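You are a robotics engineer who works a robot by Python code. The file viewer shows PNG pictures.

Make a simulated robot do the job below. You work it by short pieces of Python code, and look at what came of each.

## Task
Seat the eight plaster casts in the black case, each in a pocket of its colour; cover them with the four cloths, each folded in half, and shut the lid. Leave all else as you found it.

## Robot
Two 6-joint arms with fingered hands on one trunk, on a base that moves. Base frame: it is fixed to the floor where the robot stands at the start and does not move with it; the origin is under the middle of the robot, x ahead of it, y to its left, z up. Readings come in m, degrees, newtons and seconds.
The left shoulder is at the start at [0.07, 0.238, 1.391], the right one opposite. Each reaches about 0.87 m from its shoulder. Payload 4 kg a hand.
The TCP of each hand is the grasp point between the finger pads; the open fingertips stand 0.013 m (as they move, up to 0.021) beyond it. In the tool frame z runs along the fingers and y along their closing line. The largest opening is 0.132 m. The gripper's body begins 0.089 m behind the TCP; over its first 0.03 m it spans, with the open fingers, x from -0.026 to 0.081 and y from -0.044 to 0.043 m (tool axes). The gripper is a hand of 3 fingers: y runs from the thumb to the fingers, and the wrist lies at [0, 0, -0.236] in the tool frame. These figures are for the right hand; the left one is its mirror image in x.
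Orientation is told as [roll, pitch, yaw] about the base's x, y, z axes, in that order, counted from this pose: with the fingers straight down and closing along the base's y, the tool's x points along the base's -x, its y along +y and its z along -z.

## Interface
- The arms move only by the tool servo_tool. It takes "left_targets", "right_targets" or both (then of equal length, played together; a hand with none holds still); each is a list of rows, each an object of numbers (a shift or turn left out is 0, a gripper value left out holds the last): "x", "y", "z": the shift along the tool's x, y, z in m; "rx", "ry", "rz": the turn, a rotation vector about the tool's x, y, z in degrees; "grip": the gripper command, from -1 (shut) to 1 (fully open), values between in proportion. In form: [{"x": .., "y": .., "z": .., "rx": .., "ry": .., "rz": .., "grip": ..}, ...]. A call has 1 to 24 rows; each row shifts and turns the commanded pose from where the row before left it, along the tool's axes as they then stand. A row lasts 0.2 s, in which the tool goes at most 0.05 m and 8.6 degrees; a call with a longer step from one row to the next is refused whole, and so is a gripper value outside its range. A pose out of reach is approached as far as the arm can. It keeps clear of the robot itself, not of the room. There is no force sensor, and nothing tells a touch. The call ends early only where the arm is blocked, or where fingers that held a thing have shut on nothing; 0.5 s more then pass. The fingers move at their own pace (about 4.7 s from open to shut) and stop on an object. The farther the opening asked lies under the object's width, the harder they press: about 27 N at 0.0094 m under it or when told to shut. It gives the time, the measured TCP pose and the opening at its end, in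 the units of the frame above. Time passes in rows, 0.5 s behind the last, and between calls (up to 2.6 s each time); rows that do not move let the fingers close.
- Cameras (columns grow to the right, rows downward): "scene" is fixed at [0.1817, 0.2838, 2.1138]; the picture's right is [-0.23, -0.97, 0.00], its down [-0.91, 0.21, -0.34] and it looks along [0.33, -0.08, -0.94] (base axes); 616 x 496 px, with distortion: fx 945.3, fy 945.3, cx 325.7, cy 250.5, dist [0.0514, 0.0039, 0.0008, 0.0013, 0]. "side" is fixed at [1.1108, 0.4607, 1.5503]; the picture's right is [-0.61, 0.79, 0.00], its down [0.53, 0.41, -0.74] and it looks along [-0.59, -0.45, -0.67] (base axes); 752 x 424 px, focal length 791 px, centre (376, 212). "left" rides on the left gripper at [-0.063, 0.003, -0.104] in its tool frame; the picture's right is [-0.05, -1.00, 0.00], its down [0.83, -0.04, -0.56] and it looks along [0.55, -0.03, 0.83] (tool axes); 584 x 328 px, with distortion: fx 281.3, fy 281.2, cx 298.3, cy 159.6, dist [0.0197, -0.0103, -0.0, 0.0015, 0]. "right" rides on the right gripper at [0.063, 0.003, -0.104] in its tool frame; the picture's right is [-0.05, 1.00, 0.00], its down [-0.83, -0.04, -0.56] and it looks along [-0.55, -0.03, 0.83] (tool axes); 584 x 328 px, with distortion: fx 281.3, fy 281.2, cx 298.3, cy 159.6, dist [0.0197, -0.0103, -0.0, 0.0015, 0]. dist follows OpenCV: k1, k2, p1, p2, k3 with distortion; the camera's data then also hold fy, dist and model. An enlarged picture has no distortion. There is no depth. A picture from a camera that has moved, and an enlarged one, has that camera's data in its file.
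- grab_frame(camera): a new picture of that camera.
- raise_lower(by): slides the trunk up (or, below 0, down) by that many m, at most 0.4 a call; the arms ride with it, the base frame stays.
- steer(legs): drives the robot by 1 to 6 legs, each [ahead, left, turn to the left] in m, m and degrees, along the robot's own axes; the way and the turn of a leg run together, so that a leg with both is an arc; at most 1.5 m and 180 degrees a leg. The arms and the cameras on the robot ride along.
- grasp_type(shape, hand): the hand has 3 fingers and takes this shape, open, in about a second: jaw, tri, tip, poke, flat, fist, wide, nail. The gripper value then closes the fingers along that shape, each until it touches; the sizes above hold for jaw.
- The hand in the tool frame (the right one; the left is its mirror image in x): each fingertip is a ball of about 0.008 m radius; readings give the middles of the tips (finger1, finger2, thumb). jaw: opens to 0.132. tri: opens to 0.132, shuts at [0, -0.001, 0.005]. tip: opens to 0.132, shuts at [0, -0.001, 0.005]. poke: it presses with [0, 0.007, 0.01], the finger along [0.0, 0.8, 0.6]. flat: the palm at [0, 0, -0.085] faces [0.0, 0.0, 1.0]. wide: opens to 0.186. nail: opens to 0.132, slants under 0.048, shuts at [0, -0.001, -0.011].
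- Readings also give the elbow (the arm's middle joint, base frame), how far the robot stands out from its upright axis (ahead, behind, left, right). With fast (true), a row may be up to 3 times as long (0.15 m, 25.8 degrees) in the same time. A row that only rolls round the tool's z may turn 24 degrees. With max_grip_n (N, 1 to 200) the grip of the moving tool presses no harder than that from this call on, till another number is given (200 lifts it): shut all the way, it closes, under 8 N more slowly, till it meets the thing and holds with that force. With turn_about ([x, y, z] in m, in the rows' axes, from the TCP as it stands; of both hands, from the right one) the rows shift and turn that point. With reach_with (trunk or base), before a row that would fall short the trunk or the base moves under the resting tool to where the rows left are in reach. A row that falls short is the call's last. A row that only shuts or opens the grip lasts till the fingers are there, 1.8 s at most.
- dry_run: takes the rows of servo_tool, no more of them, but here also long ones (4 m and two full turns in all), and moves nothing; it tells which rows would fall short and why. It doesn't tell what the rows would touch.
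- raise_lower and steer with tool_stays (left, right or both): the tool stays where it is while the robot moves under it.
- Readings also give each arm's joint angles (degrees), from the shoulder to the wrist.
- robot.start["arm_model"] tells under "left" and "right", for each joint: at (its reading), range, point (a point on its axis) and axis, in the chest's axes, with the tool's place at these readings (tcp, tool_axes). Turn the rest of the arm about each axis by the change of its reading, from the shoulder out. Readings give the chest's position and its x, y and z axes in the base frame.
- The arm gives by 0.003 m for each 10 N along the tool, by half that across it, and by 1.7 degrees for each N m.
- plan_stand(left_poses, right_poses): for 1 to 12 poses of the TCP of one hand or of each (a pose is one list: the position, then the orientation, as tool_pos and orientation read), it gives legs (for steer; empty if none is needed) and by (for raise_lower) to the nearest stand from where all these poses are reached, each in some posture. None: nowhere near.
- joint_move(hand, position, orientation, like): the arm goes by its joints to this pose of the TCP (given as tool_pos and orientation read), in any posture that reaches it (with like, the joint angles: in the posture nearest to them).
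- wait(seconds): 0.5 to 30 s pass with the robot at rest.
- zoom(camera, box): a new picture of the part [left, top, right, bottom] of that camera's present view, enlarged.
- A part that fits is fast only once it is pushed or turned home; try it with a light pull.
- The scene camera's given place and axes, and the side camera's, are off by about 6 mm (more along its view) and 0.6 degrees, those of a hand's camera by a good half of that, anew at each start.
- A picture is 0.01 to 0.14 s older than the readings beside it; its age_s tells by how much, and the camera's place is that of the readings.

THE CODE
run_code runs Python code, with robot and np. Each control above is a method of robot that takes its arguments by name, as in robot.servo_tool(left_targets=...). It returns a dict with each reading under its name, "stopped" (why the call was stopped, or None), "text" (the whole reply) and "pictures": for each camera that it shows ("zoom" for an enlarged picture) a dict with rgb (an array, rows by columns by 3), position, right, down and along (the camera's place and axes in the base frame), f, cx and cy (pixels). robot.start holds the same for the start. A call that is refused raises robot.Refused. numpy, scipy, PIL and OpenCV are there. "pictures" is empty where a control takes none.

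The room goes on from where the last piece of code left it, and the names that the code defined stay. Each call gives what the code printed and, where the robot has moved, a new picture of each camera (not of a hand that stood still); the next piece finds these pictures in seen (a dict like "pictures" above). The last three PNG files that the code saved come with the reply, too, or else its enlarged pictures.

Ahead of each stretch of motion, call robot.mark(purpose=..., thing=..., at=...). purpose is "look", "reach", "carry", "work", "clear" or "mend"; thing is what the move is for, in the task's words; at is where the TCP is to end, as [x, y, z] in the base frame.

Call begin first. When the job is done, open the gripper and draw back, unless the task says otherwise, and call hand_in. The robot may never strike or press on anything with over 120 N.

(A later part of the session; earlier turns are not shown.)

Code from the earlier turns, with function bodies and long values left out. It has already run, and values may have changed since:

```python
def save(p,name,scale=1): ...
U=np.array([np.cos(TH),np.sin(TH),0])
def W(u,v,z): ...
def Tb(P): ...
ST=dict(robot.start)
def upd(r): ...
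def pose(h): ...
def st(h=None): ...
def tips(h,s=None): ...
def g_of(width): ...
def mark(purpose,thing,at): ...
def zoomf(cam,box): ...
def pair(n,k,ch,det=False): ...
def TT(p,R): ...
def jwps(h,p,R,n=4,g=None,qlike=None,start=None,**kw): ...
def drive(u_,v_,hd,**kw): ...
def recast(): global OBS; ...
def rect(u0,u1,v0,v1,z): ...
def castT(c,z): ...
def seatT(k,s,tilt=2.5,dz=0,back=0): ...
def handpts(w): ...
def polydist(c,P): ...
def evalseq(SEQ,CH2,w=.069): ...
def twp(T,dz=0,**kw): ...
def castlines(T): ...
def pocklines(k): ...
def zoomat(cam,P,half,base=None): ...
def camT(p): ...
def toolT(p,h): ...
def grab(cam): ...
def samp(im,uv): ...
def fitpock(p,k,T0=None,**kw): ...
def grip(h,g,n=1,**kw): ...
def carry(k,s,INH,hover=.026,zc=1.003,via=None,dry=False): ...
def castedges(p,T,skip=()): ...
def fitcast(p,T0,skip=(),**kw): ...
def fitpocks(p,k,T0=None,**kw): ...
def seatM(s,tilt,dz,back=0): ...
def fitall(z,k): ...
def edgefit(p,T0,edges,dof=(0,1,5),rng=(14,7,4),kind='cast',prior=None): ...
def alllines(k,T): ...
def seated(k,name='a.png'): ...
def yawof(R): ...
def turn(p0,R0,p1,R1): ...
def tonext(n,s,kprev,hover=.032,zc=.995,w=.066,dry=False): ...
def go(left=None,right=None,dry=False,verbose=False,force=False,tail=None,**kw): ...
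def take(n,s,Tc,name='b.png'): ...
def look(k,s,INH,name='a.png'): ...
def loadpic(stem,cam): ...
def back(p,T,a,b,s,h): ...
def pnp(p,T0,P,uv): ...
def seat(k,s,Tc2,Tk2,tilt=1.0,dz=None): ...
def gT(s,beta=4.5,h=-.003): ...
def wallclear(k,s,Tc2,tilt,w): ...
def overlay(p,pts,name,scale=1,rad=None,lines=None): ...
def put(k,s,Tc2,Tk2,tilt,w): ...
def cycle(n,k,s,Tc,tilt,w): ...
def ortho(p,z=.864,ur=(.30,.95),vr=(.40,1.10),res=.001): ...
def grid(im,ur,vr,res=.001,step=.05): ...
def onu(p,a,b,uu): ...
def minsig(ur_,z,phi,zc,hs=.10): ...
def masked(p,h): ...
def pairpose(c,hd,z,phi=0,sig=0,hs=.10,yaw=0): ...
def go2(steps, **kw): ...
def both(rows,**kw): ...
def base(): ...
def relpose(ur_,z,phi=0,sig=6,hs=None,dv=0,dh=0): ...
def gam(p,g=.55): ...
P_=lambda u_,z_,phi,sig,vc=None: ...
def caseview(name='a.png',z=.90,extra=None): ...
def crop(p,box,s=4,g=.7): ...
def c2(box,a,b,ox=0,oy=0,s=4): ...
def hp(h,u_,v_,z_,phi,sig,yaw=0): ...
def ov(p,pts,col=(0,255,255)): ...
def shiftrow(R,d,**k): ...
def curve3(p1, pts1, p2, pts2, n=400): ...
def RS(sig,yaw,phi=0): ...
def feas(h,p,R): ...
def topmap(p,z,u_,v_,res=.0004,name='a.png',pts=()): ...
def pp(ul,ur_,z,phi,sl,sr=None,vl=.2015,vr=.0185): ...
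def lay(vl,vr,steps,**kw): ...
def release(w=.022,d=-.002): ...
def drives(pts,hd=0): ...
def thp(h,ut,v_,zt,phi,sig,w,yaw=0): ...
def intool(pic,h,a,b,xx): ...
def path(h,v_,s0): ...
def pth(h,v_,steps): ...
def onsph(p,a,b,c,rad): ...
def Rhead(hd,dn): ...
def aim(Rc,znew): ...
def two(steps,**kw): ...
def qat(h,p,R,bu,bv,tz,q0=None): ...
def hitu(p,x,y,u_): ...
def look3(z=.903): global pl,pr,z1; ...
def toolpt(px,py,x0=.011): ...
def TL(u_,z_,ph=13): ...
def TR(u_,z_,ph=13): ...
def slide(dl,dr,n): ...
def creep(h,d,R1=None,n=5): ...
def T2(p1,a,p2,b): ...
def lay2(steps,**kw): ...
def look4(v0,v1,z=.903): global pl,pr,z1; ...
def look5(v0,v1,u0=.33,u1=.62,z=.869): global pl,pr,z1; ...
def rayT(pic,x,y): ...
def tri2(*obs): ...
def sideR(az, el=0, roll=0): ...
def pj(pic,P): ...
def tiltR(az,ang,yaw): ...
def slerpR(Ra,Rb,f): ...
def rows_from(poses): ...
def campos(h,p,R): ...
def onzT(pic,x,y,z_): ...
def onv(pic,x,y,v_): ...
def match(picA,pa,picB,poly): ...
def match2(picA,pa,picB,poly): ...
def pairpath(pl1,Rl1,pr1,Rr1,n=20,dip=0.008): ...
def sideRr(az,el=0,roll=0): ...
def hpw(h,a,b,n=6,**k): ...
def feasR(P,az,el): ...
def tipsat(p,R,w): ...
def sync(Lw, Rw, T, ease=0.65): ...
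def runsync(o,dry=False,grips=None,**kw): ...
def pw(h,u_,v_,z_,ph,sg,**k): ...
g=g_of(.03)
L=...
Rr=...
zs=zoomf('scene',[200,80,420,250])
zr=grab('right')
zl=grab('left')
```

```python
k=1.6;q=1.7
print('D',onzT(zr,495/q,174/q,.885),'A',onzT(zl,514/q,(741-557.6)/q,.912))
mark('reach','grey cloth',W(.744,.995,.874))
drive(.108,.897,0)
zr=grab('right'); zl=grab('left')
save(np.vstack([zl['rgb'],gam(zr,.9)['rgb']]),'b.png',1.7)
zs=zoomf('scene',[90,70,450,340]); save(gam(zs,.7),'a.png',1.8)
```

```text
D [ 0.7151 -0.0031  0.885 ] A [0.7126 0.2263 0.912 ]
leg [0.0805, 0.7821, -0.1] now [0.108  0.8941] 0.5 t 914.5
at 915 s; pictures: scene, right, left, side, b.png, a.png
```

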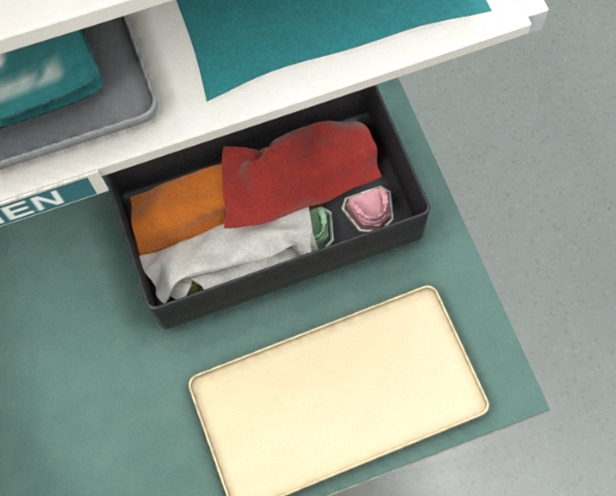

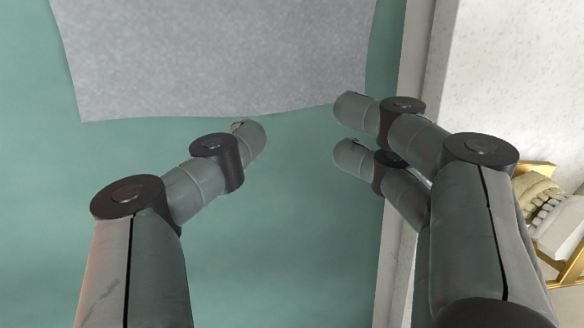

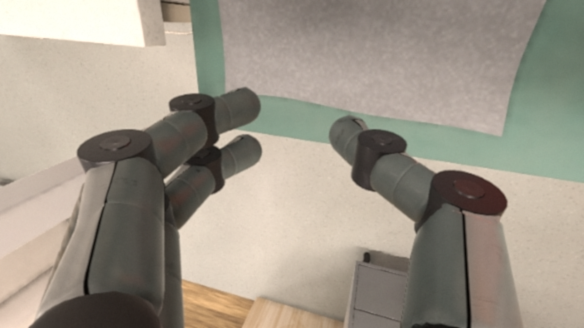

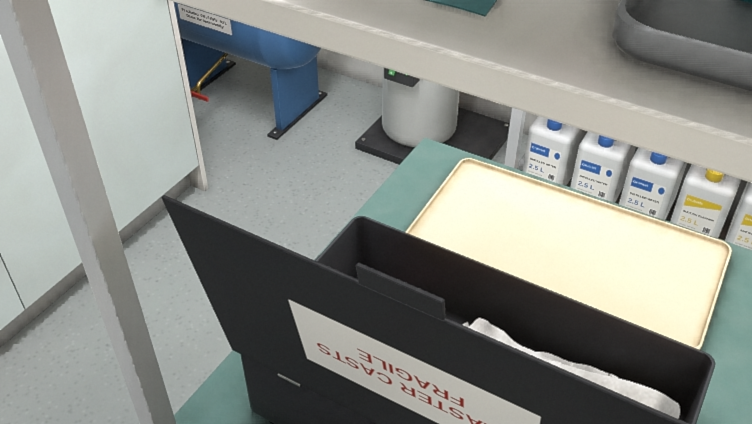

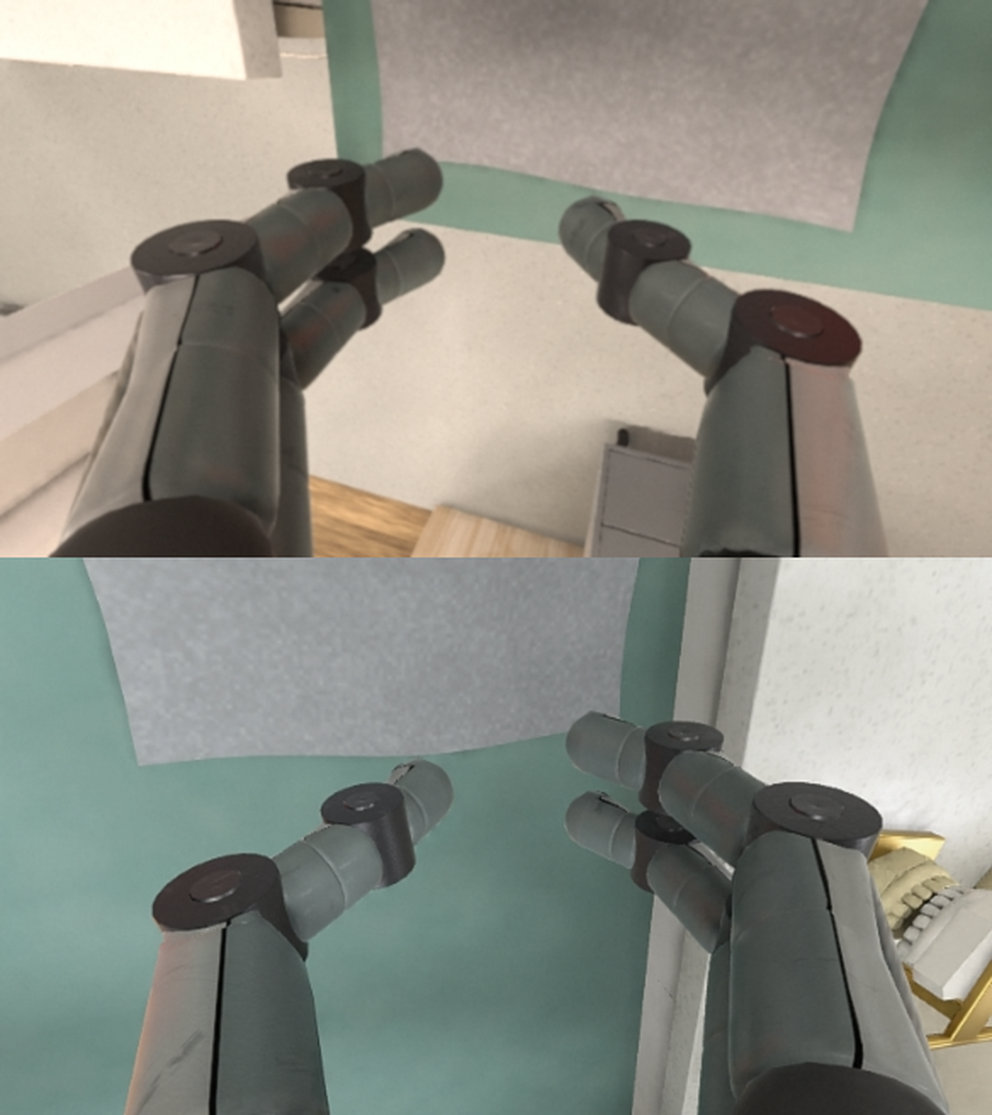

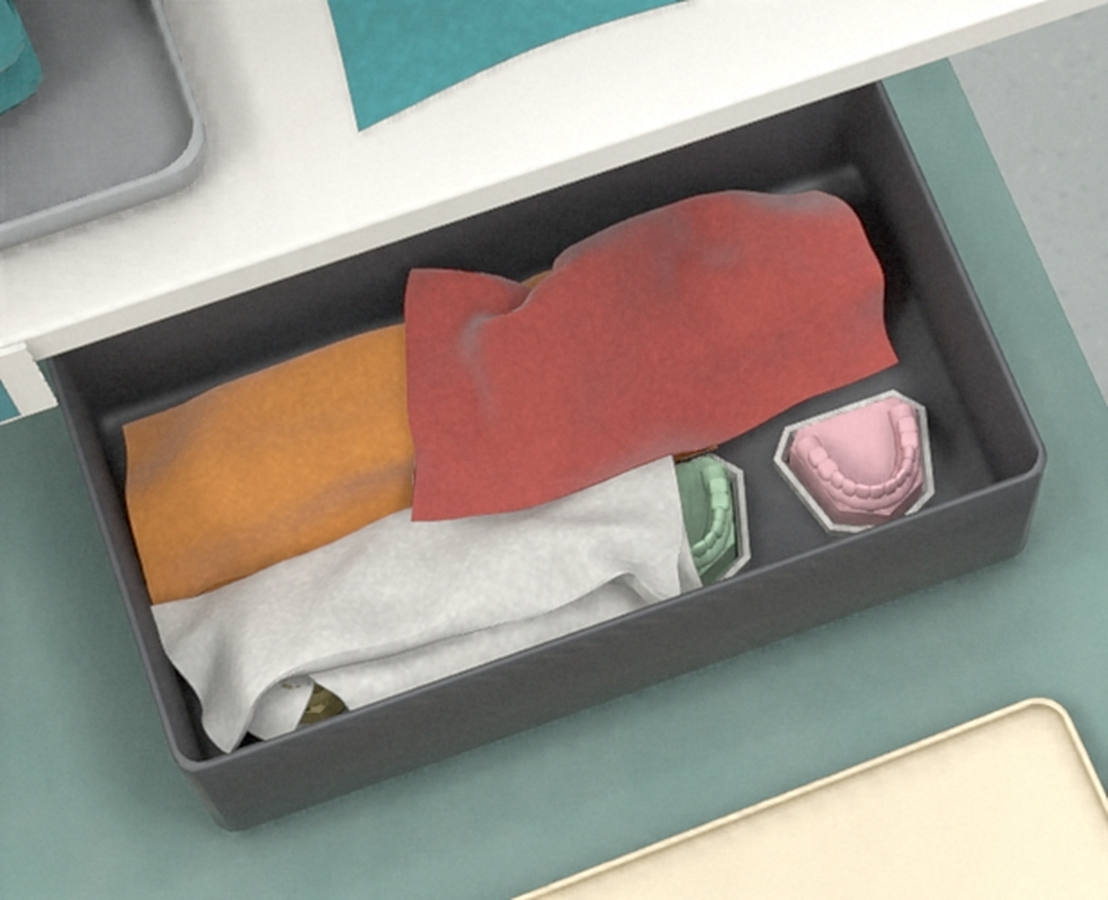

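```python
q=1.7;z_=.864
for nm,pic,pts in (('L',zl,[(854,232),(875,125),(926,0),(700,208),(600,190),(450,162),(383,150),(380,80),(372,0)]),('R',zr,[(138,765-557.6),(120,660-557.6),(84,560-557.6),(270,755-557.6),(400,756-557.6),(565,734-557.6),(620,705-557.6),(624,630-557.6),(638,560-557.6)])):
    print(nm,[tuple(onzT(pic,x/q,y/q,z_)[:2].round(3)) for x,y in pts])
st()
```

```text
L [(np.float64(0.63), np.float64(1.026)), (np.float64(0.638), np.float64(0.976)), (np.float64(0.637), np.float64(0.927)), (np.float64(0.703), np.float64(1.024)), (np.float64(0.755), np.float64(1.021)), (np.float64(0.842), np.float64(1.015)), (np.float64(0.885), np.float64(1.013)), (np.float64(0.884), np.float64(0.974)), (np.float64(0.886), np.float64(0.935))]
R [(np.float64(0.623), np.float64(0.778)), (np.float64(0.632), np.float64(0.825)), (np.float64(0.632), np.float64(0.864)), (np.float64(0.681), np.float64(0.776)), (np.float64(0.745), np.float64(0.767)), (np.float64(0.841), np.float64(0.769)), (np.float64(0.875), np.float64(0.782)), (np.float64(0.875), np.float64(0.823)), (np.float64(0.881), np.float64(0.857))]
left T [0.7682 0.9973 1.0099] ori [16.3, -7.9, -84.9] w 0.03 q [42.4, -14.5, 0.0, 75.7, -4.8, -101.6, 5.3]
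right T [0.7683 0.7966 1.01  ] ori [16.3, 7.7, -80.3] w 0.0311 q [42.1, -13.8, 0.0, 76.6, -4.6, -102.2, 5.1]
t 914.5 base [-0.0049, 0.9006, 7.7] chest [-0.0005, 0.9039, 1.3204]
at 915 s; pictures: none, as the robot has not moved
```

```python
g=g_of(.045)
mark('reach','grey cloth',W(.748,.991,.874))
L=[pw('left',.748,.991,.895,1,1,v=.16,g=g,b=.01),pw('left',.748,.991,.874,.5,1,v=.04)]
Rr=[pw('right',.739,.797,.895,1,1,v=.16,g=g,b=.01),pw('right',.739,.797,.874,.5,1,v=.04)]
go(left=L,right=Rr)
print(Tb(tips('left')).round(4),Tb(tips('right')).round(4))
r=both([dict(grip=-1.)]*3); print(r['stopped'],ST['left_gripper_width'],ST['right_gripper_width'])
zr=grab('right'); zl=grab('left')
save(np.vstack([zl['rgb'],gam(zr,.9)['rgb']]),'b.png',1.7)
```

```text
left 8 rows; ik err 0.0000 margin 9 q2min -14 q4min 37 |q6|min 88 step 9 shelf 0.132 end [ 51. -14.   0.  37.  -8. -88.  11.]
right 8 rows; ik err 0.0000 margin 9 q2min -14 q4min 45 |q6|min 92 step 7 shelf 0.132 end [ 46. -13.   0.  45.  -8. -92.  10.]
left at [0.7485 0.9915 0.8758] err mm [0.5 0.5 1.8] w 0.044 t 916.6
right at [0.7388 0.7975 0.8756] err mm [-0.2  0.5  1.6] w 0.0455 t 916.6
[[0.7789 0.9798 0.8701]
 [0.7791 1.004  0.8706]
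 [0.7179 0.9918 0.871 ]] [[0.7703 0.8095 0.8715]
 [0.7695 0.785  0.8708]
 [0.7082 0.798  0.8717]]
None 0.0 0.0
at 920 s; pictures: scene, right, left, side, b.png
```

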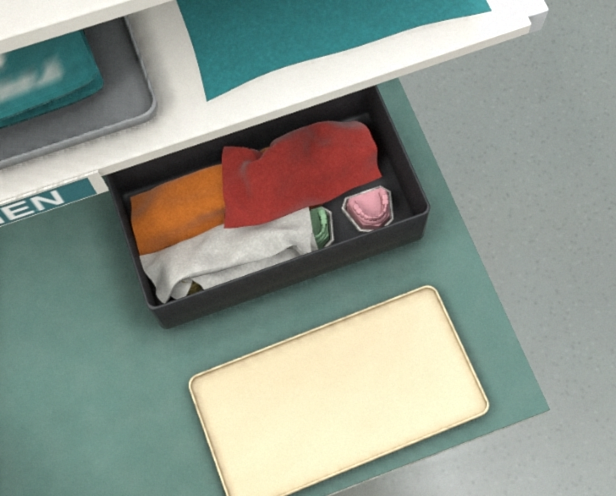

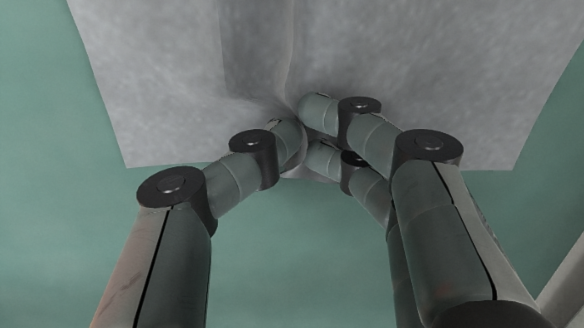

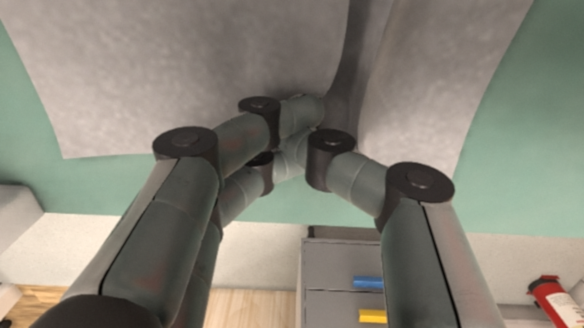

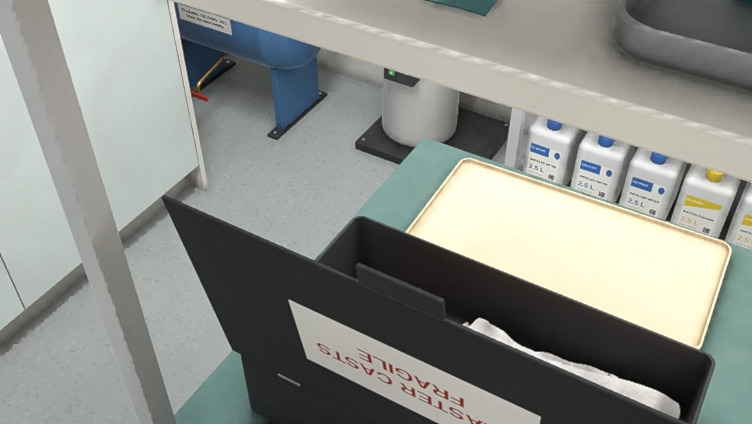

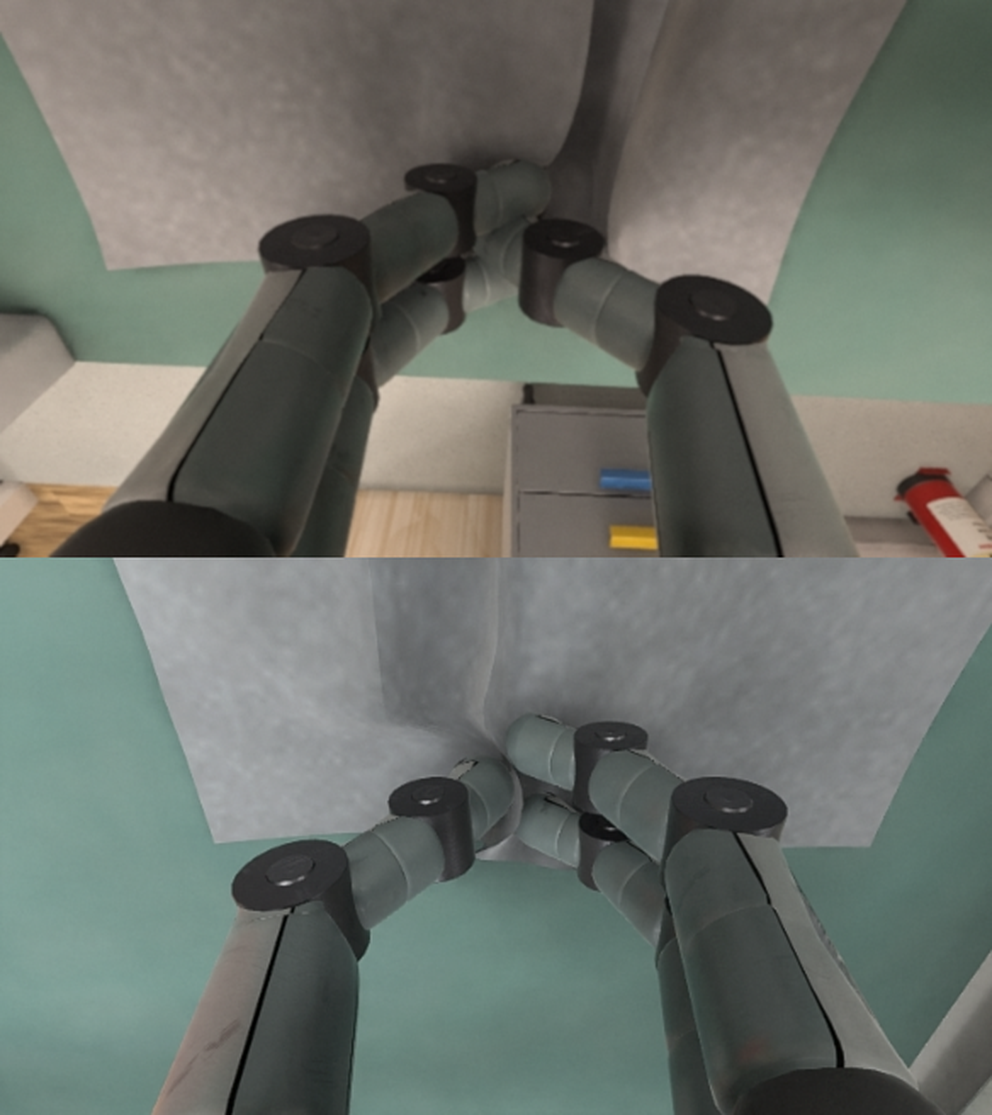

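```python
zl2=zoomf('left',[220,50,420,210]); zr2=zoomf('right',[200,50,400,210])
save(gam(zl2,.65),'a.png',1.6); save(gam(zr2,.75),'b.png',1.6)
q=1.7
for nm,pic,pts in (('L',zl,[(107,269),(70,185),(0,40),(775,290),(830,150),(905,0),(250,260)]),('R',zr,[(215,843-557.6),(165,690-557.6),(115,560-557.6),(872,847-557.6),(920,730-557.6),(990,595-557.6)])):
    print(nm,[tuple(float(a) for a in onzT(pic,x/q,y/q,.864)[:2].round(3)) for x,y in pts])
print(Tb(tips('left')).round(4),Tb(tips('right')).round(4)); st()
```

```text
L [(0.866, 1.014), (0.865, 0.986), (0.865, 0.951), (0.665, 1.01), (0.667, 0.966), (0.665, 0.933), (0.822, 1.008)]
R [(0.646, 0.778), (0.652, 0.826), (0.653, 0.855), (0.852, 0.766), (0.852, 0.805), (0.854, 0.838)]
[[0.7439 0.9796 0.8712]
 [0.7457 1.0045 0.8721]
 [0.7472 0.9914 0.8739]] [[0.7464 0.8108 0.8715]
 [0.748  0.7867 0.8712]
 [0.7322 0.7989 0.872 ]]
left T [0.7478 0.992  0.8739] ori [0.7, -1.0, -82.7] w 0.0 q [49.3, -14.3, 0.0, 40.1, -8.5, -89.2, 10.7]
right T [0.7399 0.7986 0.8771] ori [0.7, 1.1, -82.7] w 0.0 q [45.3, -13.5, 0.0, 47.9, -8.5, -93.0, 9.4]
t 919.7 base [-0.005, 0.9007, 7.7] chest [-0.0013, 0.9052, 1.3204]
at 922 s; pictures: a.png, b.png
```

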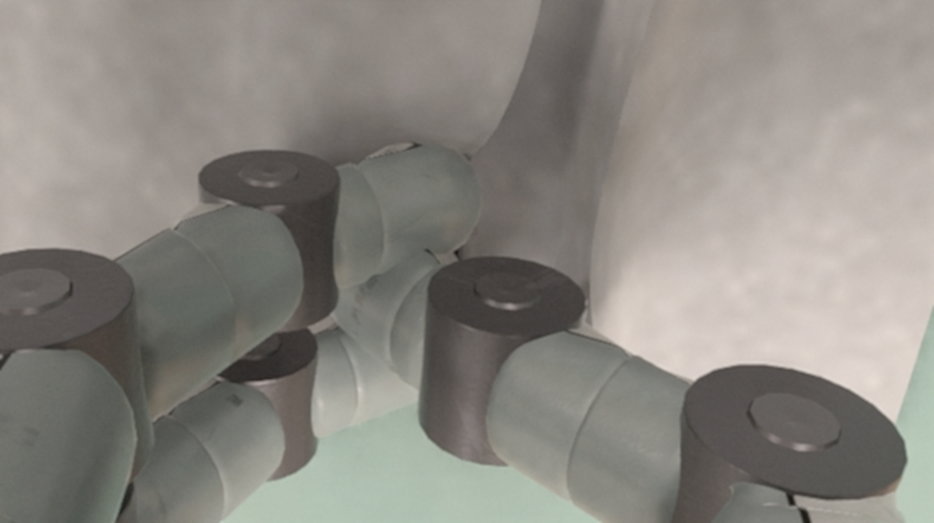

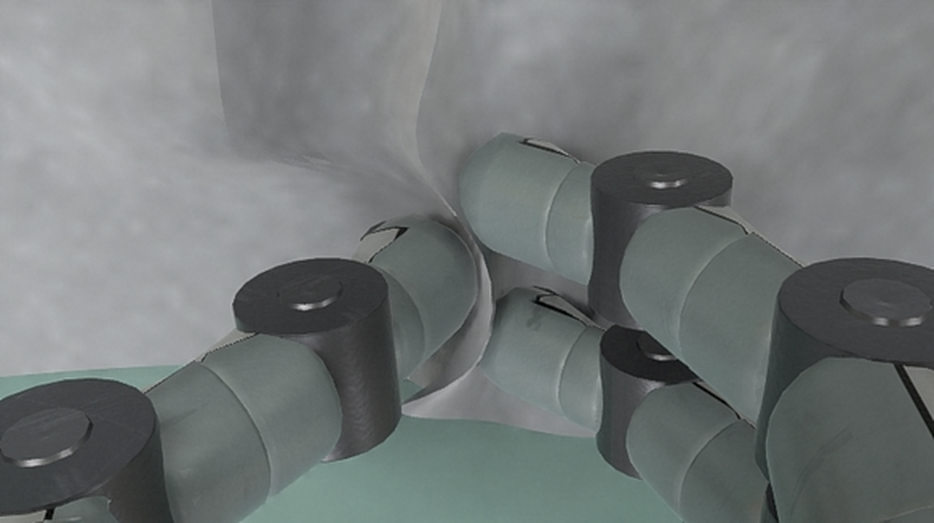

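```python
mark('mend','grey cloth',W(.742,.982,.874))
go(left=[pw('left',.747,.99,.886,.5,1,v=.04,b=.003,g=g_of(.042)),pw('left',.742,.982,.890,.5,1,v=.008)])
zl=grab('left'); zl2=zoomf('left',[200,20,440,220])
save(gam(zl2,.65),'a.png',1.6); save(gam(zl,.8),'b.png',1.7)
```

```text
left 8 rows; ik err 0.0000 margin 8 q2min -15 q4min 39 |q6|min 89 step 1 shelf 0.229 end [ 49. -15.   0.  43.  -9. -92.  11.]
left at [0.7419 0.9818 0.89  ] err mm [-0.1 -0.2  0. ] w 0.0411 t 924.7
at 925 s; pictures: scene, left, side, a.png, b.png
```

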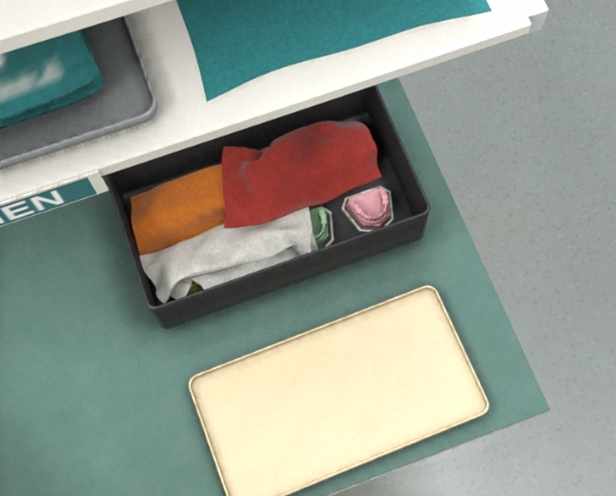

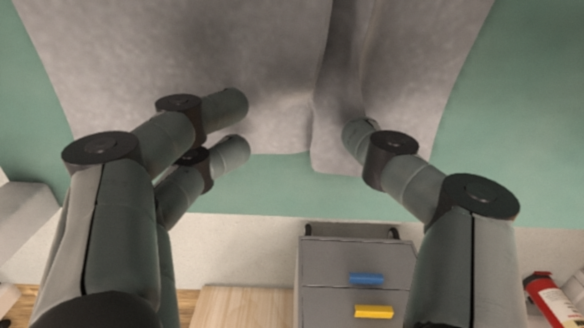

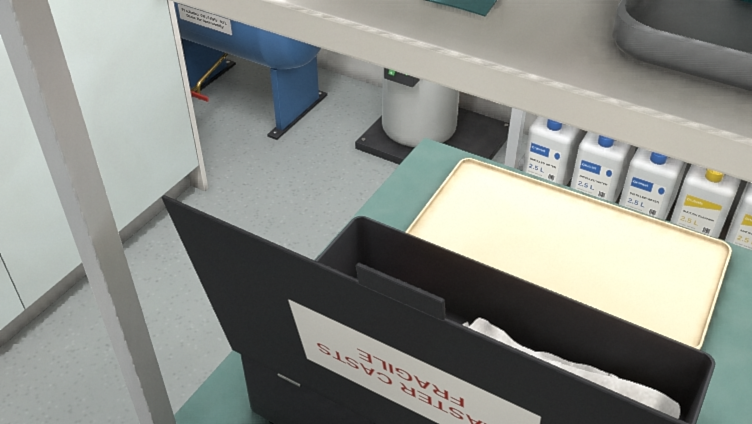

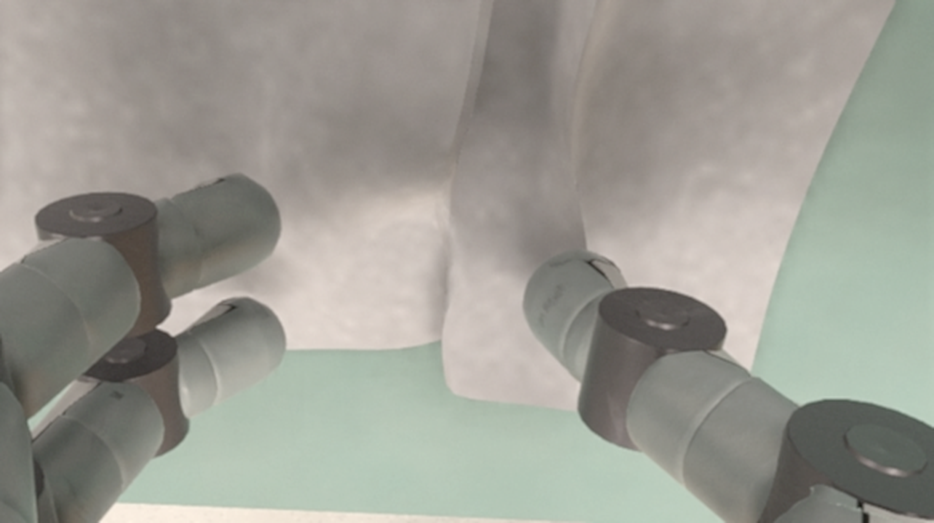

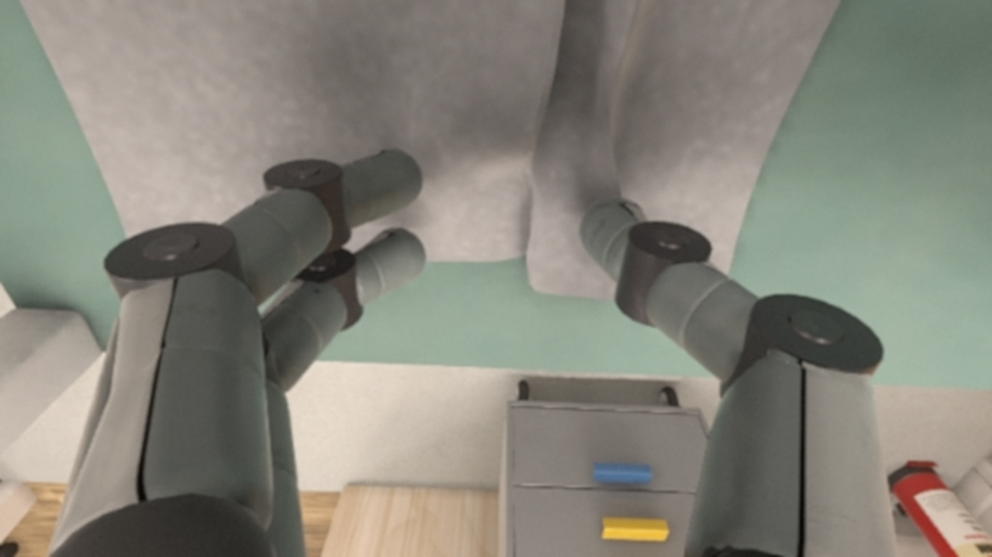

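```python
k=1.6
for nm,x,y,zs_ in [('band corner',450,392,(.87,.875,.88)),('far sheet edge',440,340,(.864,)),('band far',452,180,(.87,.875,.88)),('band far2',490,0,(.87,.875,.88)),('valley',580,200,(.865,.872)),('valley2',598,0,(.865,.872)),('side',577,408,(.865,.872)),('near hem',755,370,(.864,)),('near hem',895,0,(.864,))]:
    print(nm,[onzT(zl2,x/k,y/k,z_).round(3).tolist() for z_ in zs_])
print('far hem',onzT(zl,125/1.7,230/1.7,.864),onzT(zl,20/1.7,0,.864))
print(Tb(tips('left')).round(4))
```

```text
band corner [[0.732, 1.01, 0.87], [0.732, 1.007, 0.875], [0.733, 1.003, 0.88]]
far sheet edge [[0.734, 1.001, 0.864]]
band far [[0.735, 0.964, 0.87], [0.735, 0.962, 0.875], [0.736, 0.96, 0.88]]
band far2 [[0.731, 0.935, 0.87], [0.732, 0.934, 0.875], [0.732, 0.933, 0.88]]
valley [[0.71, 0.968, 0.865], [0.712, 0.966, 0.872]]
valley2 [[0.713, 0.934, 0.865], [0.715, 0.934, 0.872]]
side [[0.702, 1.017, 0.865], [0.705, 1.012, 0.872]]
near hem [[0.665, 1.005, 0.864]]
near hem [[0.664, 0.932, 0.864]]
far hem [0.8628 0.9982 0.864 ] [0.8637 0.9341 0.864 ]
[[0.7698 0.9701 0.8855]
 [0.7711 0.9934 0.8841]
 [0.7122 0.9819 0.885 ]]
at 925 s; pictures: none, as the robot has not moved
```

```python
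go(left=[pw('left',.727,.982,.886,0,1,v=.05,b=.004),pw('left',.727,.982,.8735,0,1,v=.04)])
print(Tb(tips('left')).round(4))
Rl=pose('left')[1]
rows=[shiftrow(Rl,-U*.0026,grip=g_of(.075)) for i in range(6)]
r=upd(robot.servo_tool(left_targets=rows)); print(r['stopped'],ST['left_gripper_width'],Tb(tips('left')).round(4))
zl=grab('left'); zl2=zoomf('left',[200,20,440,220])
save(gam(zl2,.65),'a.png',1.6); save(gam(zl,.8),'b.png',1.7)
```

```text
left 4 rows; ik err 0.0000 margin 7 q2min -16 q4min 46 |q6|min 93 step 3 shelf 0.231 end [ 45. -16.   0.  47. -10. -93.  10.]
left at [0.728  0.9818 0.8758] err mm [ 1.  -0.2  2.3] w 0.0411 t 925.7
[[0.7558 0.9699 0.8714]
 [0.7556 0.9936 0.8702]
 [0.6983 0.9822 0.8709]]
None 0.0651 [[0.7568 0.9685 0.8698]
 [0.7572 0.993  0.8712]
 [0.676  0.9818 0.8713]]
at 928 s; pictures: scene, left, side, a.png, b.png
```

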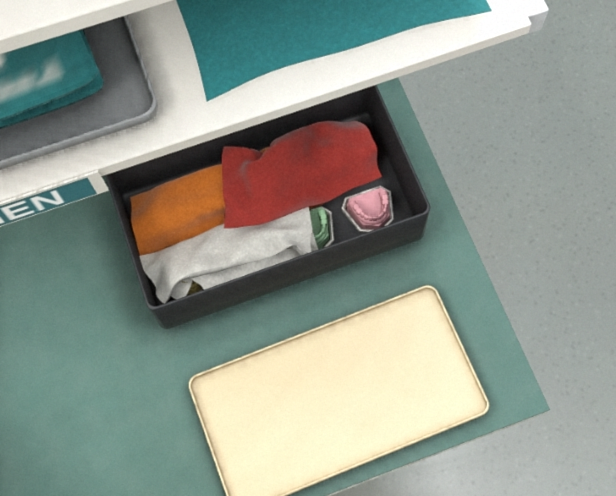

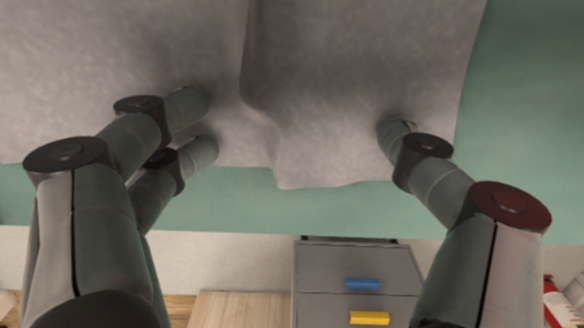

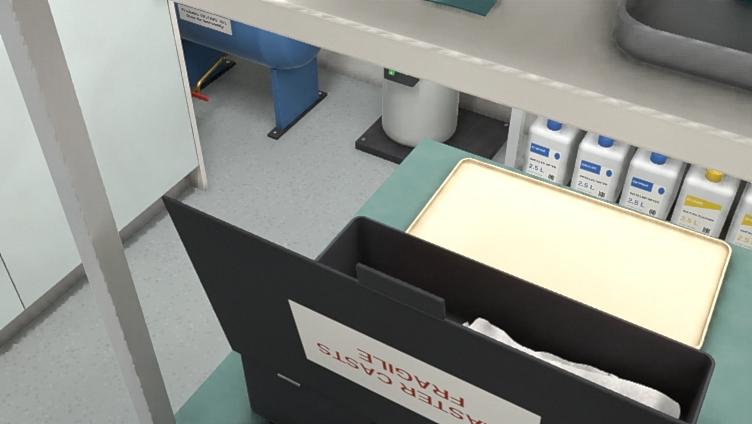

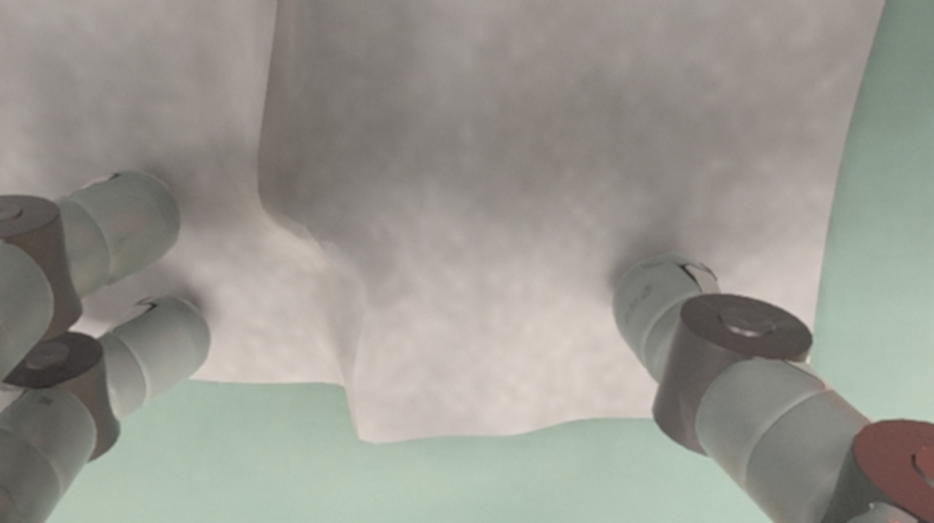

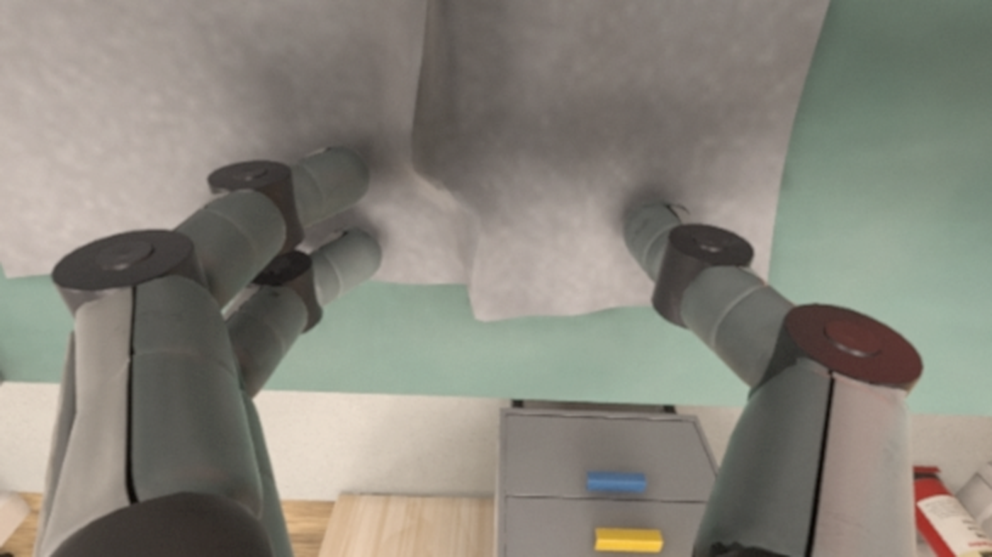

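```python
k=1.6
r=upd(robot.wait(seconds=.5)) if False else None
for nm,x,y,zs_ in [('crest edge',368,442,(.875,.88,.885)),('foot',343,385,(.864,)),('crest',262,190,(.875,.88,.885)),('crest2',278,0,(.875,.88,.885)),('near foot',600,420,(.864,)),('near hem',812,350,(.864,)),('near hem',885,0,(.864,))]:
    print(nm,[onzT(zl2,x/k,y/k,z_).round(3).tolist() for z_ in zs_])
print('far hem',onzT(zl,6/1.7,278/1.7,.864))
print(Tb(tips('left')).round(4), Tb(np.array(zl['position'])).round(4)); st('left')
```

```text
crest edge [[0.722, 1.008, 0.875], [0.722, 1.004, 0.88], [0.722, 1.0, 0.885]]
foot [[0.728, 1.003, 0.864]]
crest [[0.739, 0.96, 0.875], [0.738, 0.958, 0.88], [0.737, 0.956, 0.885]]
crest2 [[0.735, 0.933, 0.875], [0.734, 0.933, 0.88], [0.733, 0.932, 0.885]]
near foot [[0.676, 1.009, 0.864]]
near hem [[0.638, 0.991, 0.864]]
near hem [[0.648, 0.931, 0.864]]
far hem [0.867 1.007 0.864]
[[0.7568 0.9685 0.8698]
 [0.7572 0.993  0.8712]
 [0.676  0.9818 0.8713]] [0.7172 0.92   0.9847]
left T [0.7163 0.9816 0.8756] ori [0.3, -1.3, -83.2] w 0.0651 q [40.9, -16.7, 0.0, 54.2, -11.4, -95.6, 9.1]
t 927.5 base [-0.0049, 0.9007, 7.7] chest [-0.0021, 0.9049, 1.3205]
at 928 s; pictures: none, as the robot has not moved
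```

```python
mark('reach','grey cloth',W(.7385,.98,.874))
go(left=[pw('left',.718,.982,.893,0,1,v=.06,b=.004),pw('left',.7385,.98,.894,0,1,v=.02,g=g_of(.034),b=.003),pw('left',.7385,.98,.8755,0,1,v=.035)])
print(Tb(tips('left')).round(4),ST['left_gripper_width'])
z0=zoomf('left',[200,20,440,220])
r=upd(robot.servo_tool(left_targets=[dict(grip=-1.)]*2)); print(r['stopped'],ST['left_gripper_width'],Tb(tips('left')).round(4))
zl=grab('left'); zl2=zoomf('left',[200,20,440,220])
save(gam(z0,.65),'c.png',1.6);save(gam(zl2,.65),'a.png',1.6); save(gam(zl,.8),'b.png',1.7)
```

```text
left 10 rows; ik err 0.0000 margin 6 q2min -17 q4min 39 |q6|min 90 step 2 shelf 0.225 end [ 49. -15.   0.  39.  -9. -90.  11.]
left at [0.7397 0.9801 0.8753] err mm [ 1.2  0.1 -0.2] w 0.0348 t 930.4
[[0.7646 0.9684 0.871 ]
 [0.7638 0.9918 0.8711]
 [0.7138 0.9797 0.8716]] 0.0348
None 0.003 [[0.7449 0.9677 0.87  ]
 [0.7476 0.9918 0.8731]
 [0.7357 0.98   0.872 ]]
at 933 s; pictures: scene, left, side, c.png, a.png, b.png
```

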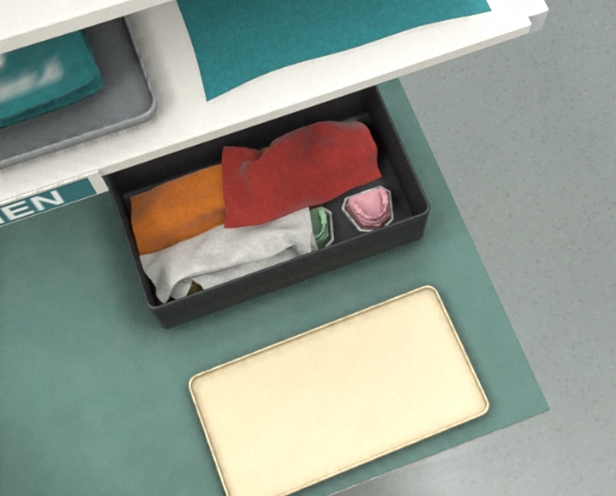

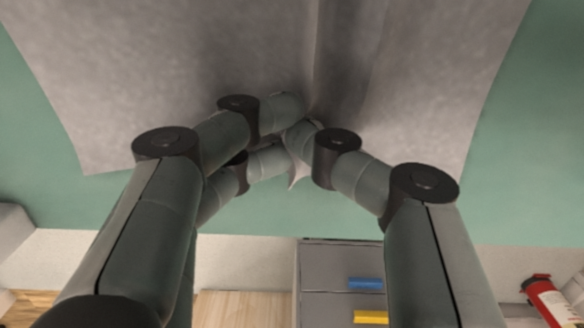

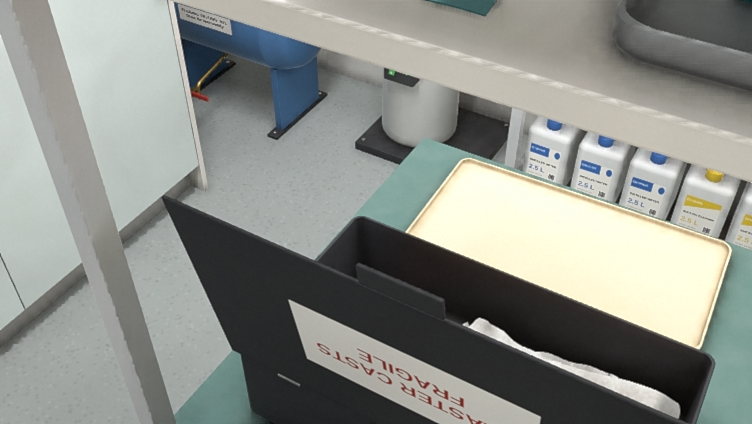

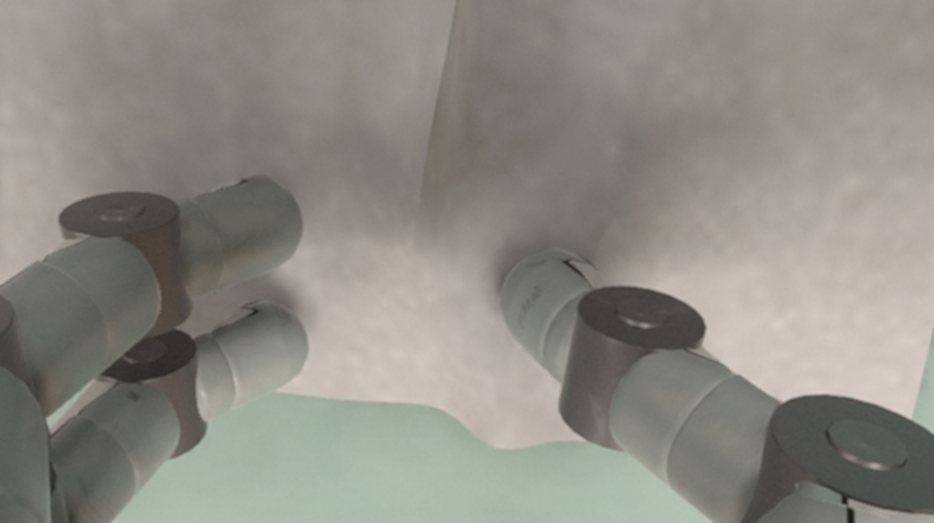

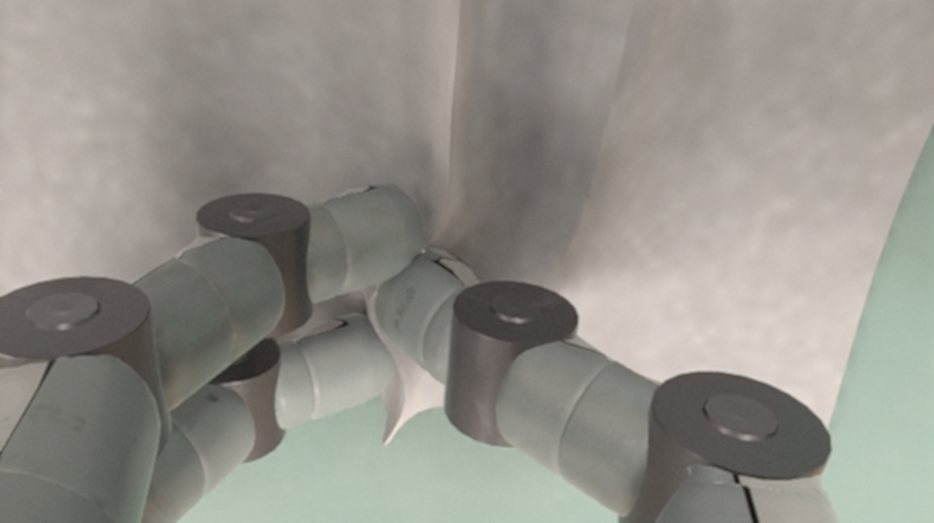

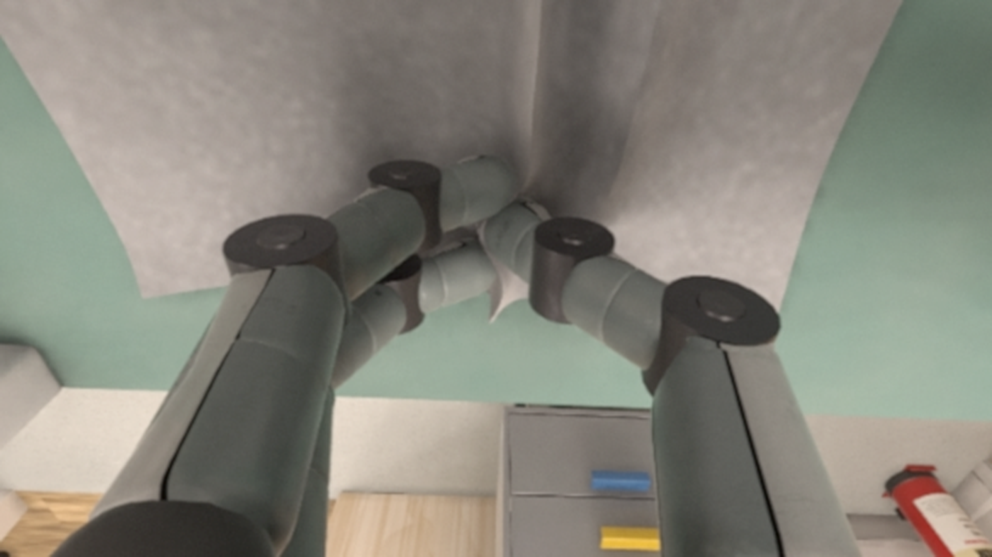

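```python
q=1.7
print([onzT(zl,x/q,y/q,.864).round(3).tolist() for x,y in [(143,297),(95,190),(0,40),(783,300),(830,160),(903,0)]])
st()
mark('carry','grey cloth',W(.735,.98,1.005))
bu,bv,_=base()
L=[pw('left',.74,.98,.90,0,2,v=.05,b=.01),pw('left',.733,.982,1.005,2,6,v=.1)]
Rr=[pw('right',.74,.80,.902,0,2,v=.05,b=.01),pw('right',.733,.804,1.005,2,6,v=.1)]
go(left=L,right=Rr)
zr=grab('right'); zl=grab('left')
save(np.vstack([gam(zl,.8)['rgb'],gam(zr,.9)['rgb']]),'b.png',1.7)
```

```text
[[0.85, 1.011, 0.864], [0.85, 0.975, 0.864], [0.856, 0.939, 0.864], [0.652, 1.002, 0.864], [0.656, 0.957, 0.864], [0.656, 0.921, 0.864]]
left T [0.7396 0.98   0.8745] ori [-0.1, -1.1, -82.6] w 0.003 q [48.5, -15.5, 0.0, 41.0, -9.2, -90.4, 11.5]
right T [0.7389 0.7981 0.8766] ori [0.6, 1.2, -82.7] w 0.0 q [45.4, -13.5, 0.0, 47.7, -8.4, -93.0, 9.4]
t 932.6 base [-0.005, 0.9007, 7.6] chest [-0.0019, 0.9048, 1.3204]
left 9 rows; ik err 0.0000 margin 4 q2min -16 q4min 41 |q6|min 91 step 4 shelf 0.115 end [  48.  -16.    0.   65.   -5. -111.    9.]
right 9 rows; ik err 0.0000 margin 3 q2min -14 q4min 47 |q6|min 93 step 4 shelf 0.115 end [  48.  -14.    0.   66.   -4. -112.    9.]
left at [0.7318 0.9825 1.0033] err mm [-1.2  0.5 -1.7] w 0.0019 t 934.9
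right at [0.7331 0.8045 1.0029] err mm [ 0.1  0.5 -2.1] w 0.0 t 934.9
at 935 s; pictures: scene, right, left, side, b.png
```

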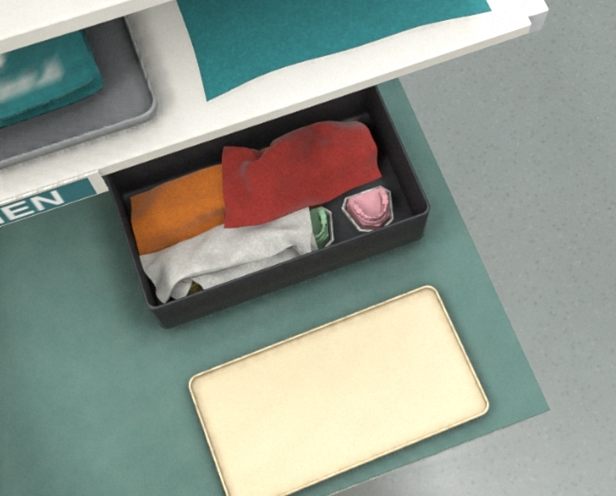

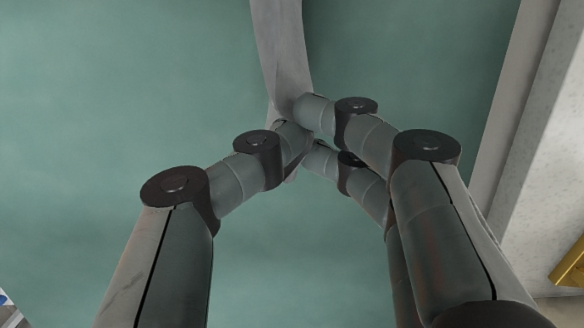

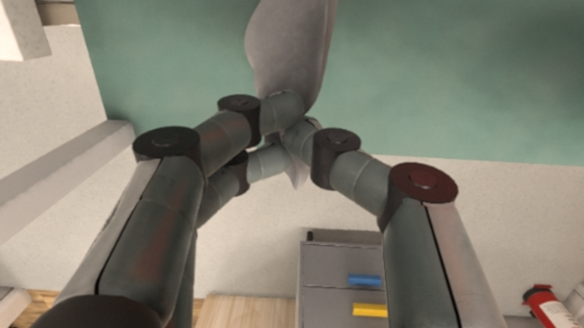

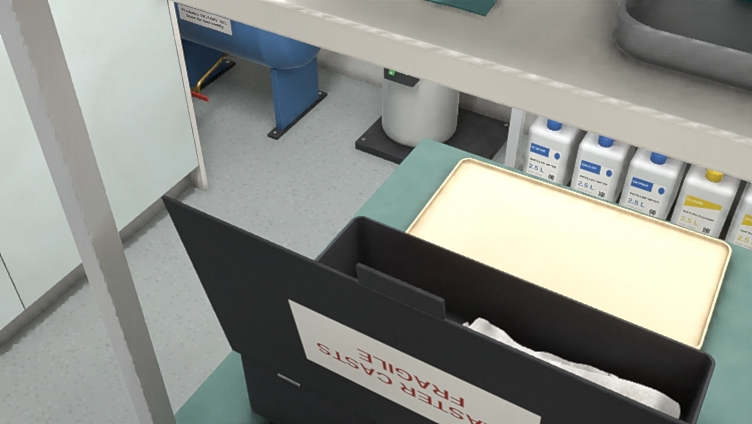

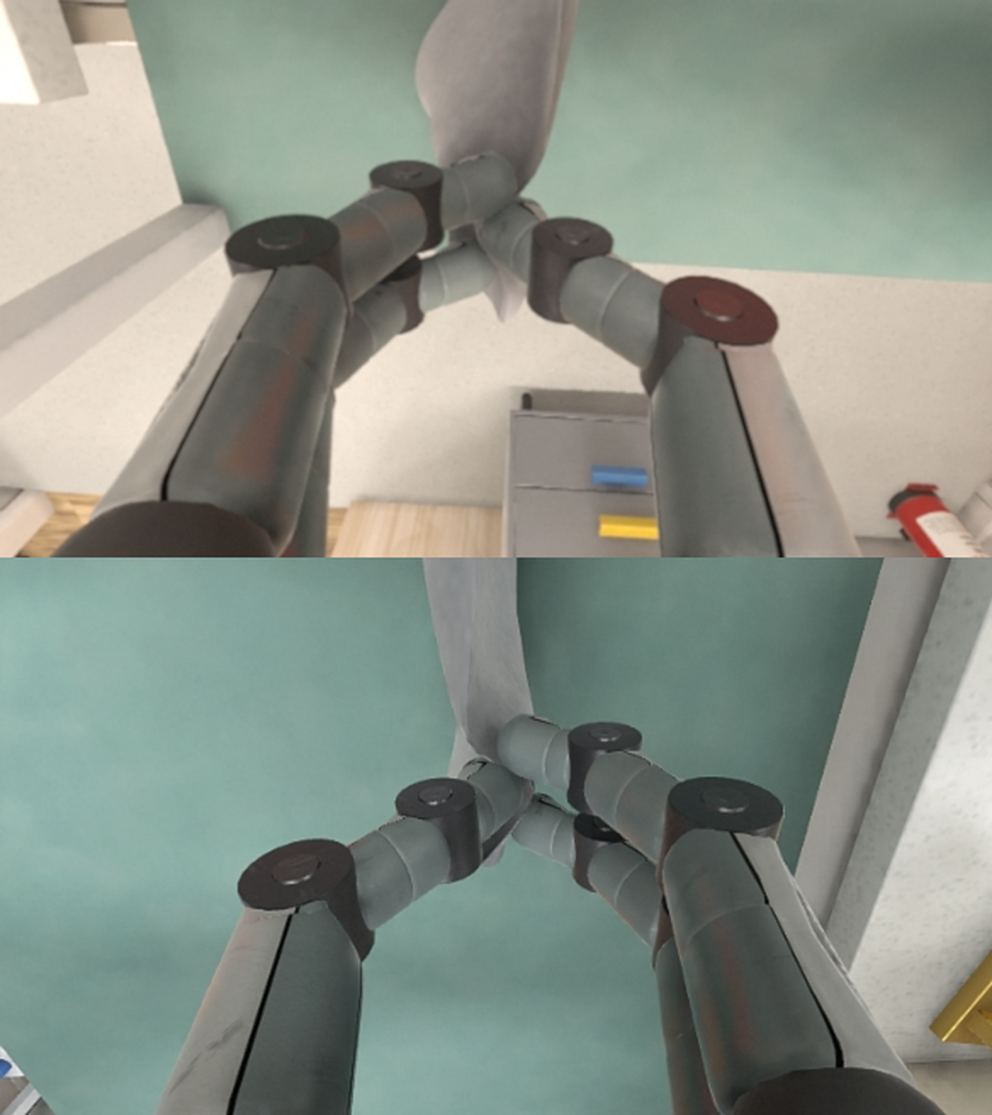

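```python
mark('carry','grey cloth',W(.745,.019,.937))
drives([(-.06,.53),(-.075,.109)])
st()
zd=zoomf('side',[390,130,690,330]); zs=zoomf('scene',[210,190,450,360])
save(gam(zd,.8),'a.png',1.5); save(gam(zs,.8),'b.png',1.6)
```

```text
[[-0.1695, -0.3635, -0.5], [-0.015, -0.421, 0.0]] None [-0.0826  0.1252  0.3   ] 940.4
left T [0.5407 0.2081 1.0024] ori [1.7, -5.8, -83.1] w 0.0019 q [47.6, -16.3, 0.0, 66.3, -6.3, -111.9, 9.1]
right T [0.5411 0.03   1.0028] ori [1.8, 5.6, -82.9] w 0.0 q [47.0, -14.5, 0.0, 67.9, -4.9, -112.7, 8.7]
t 940.4 base [-0.0976, 0.1139, 7.5] chest [-0.0942, 0.1162, 1.3204]
at 941 s; pictures: scene, right, left, side, a.png, b.png
```

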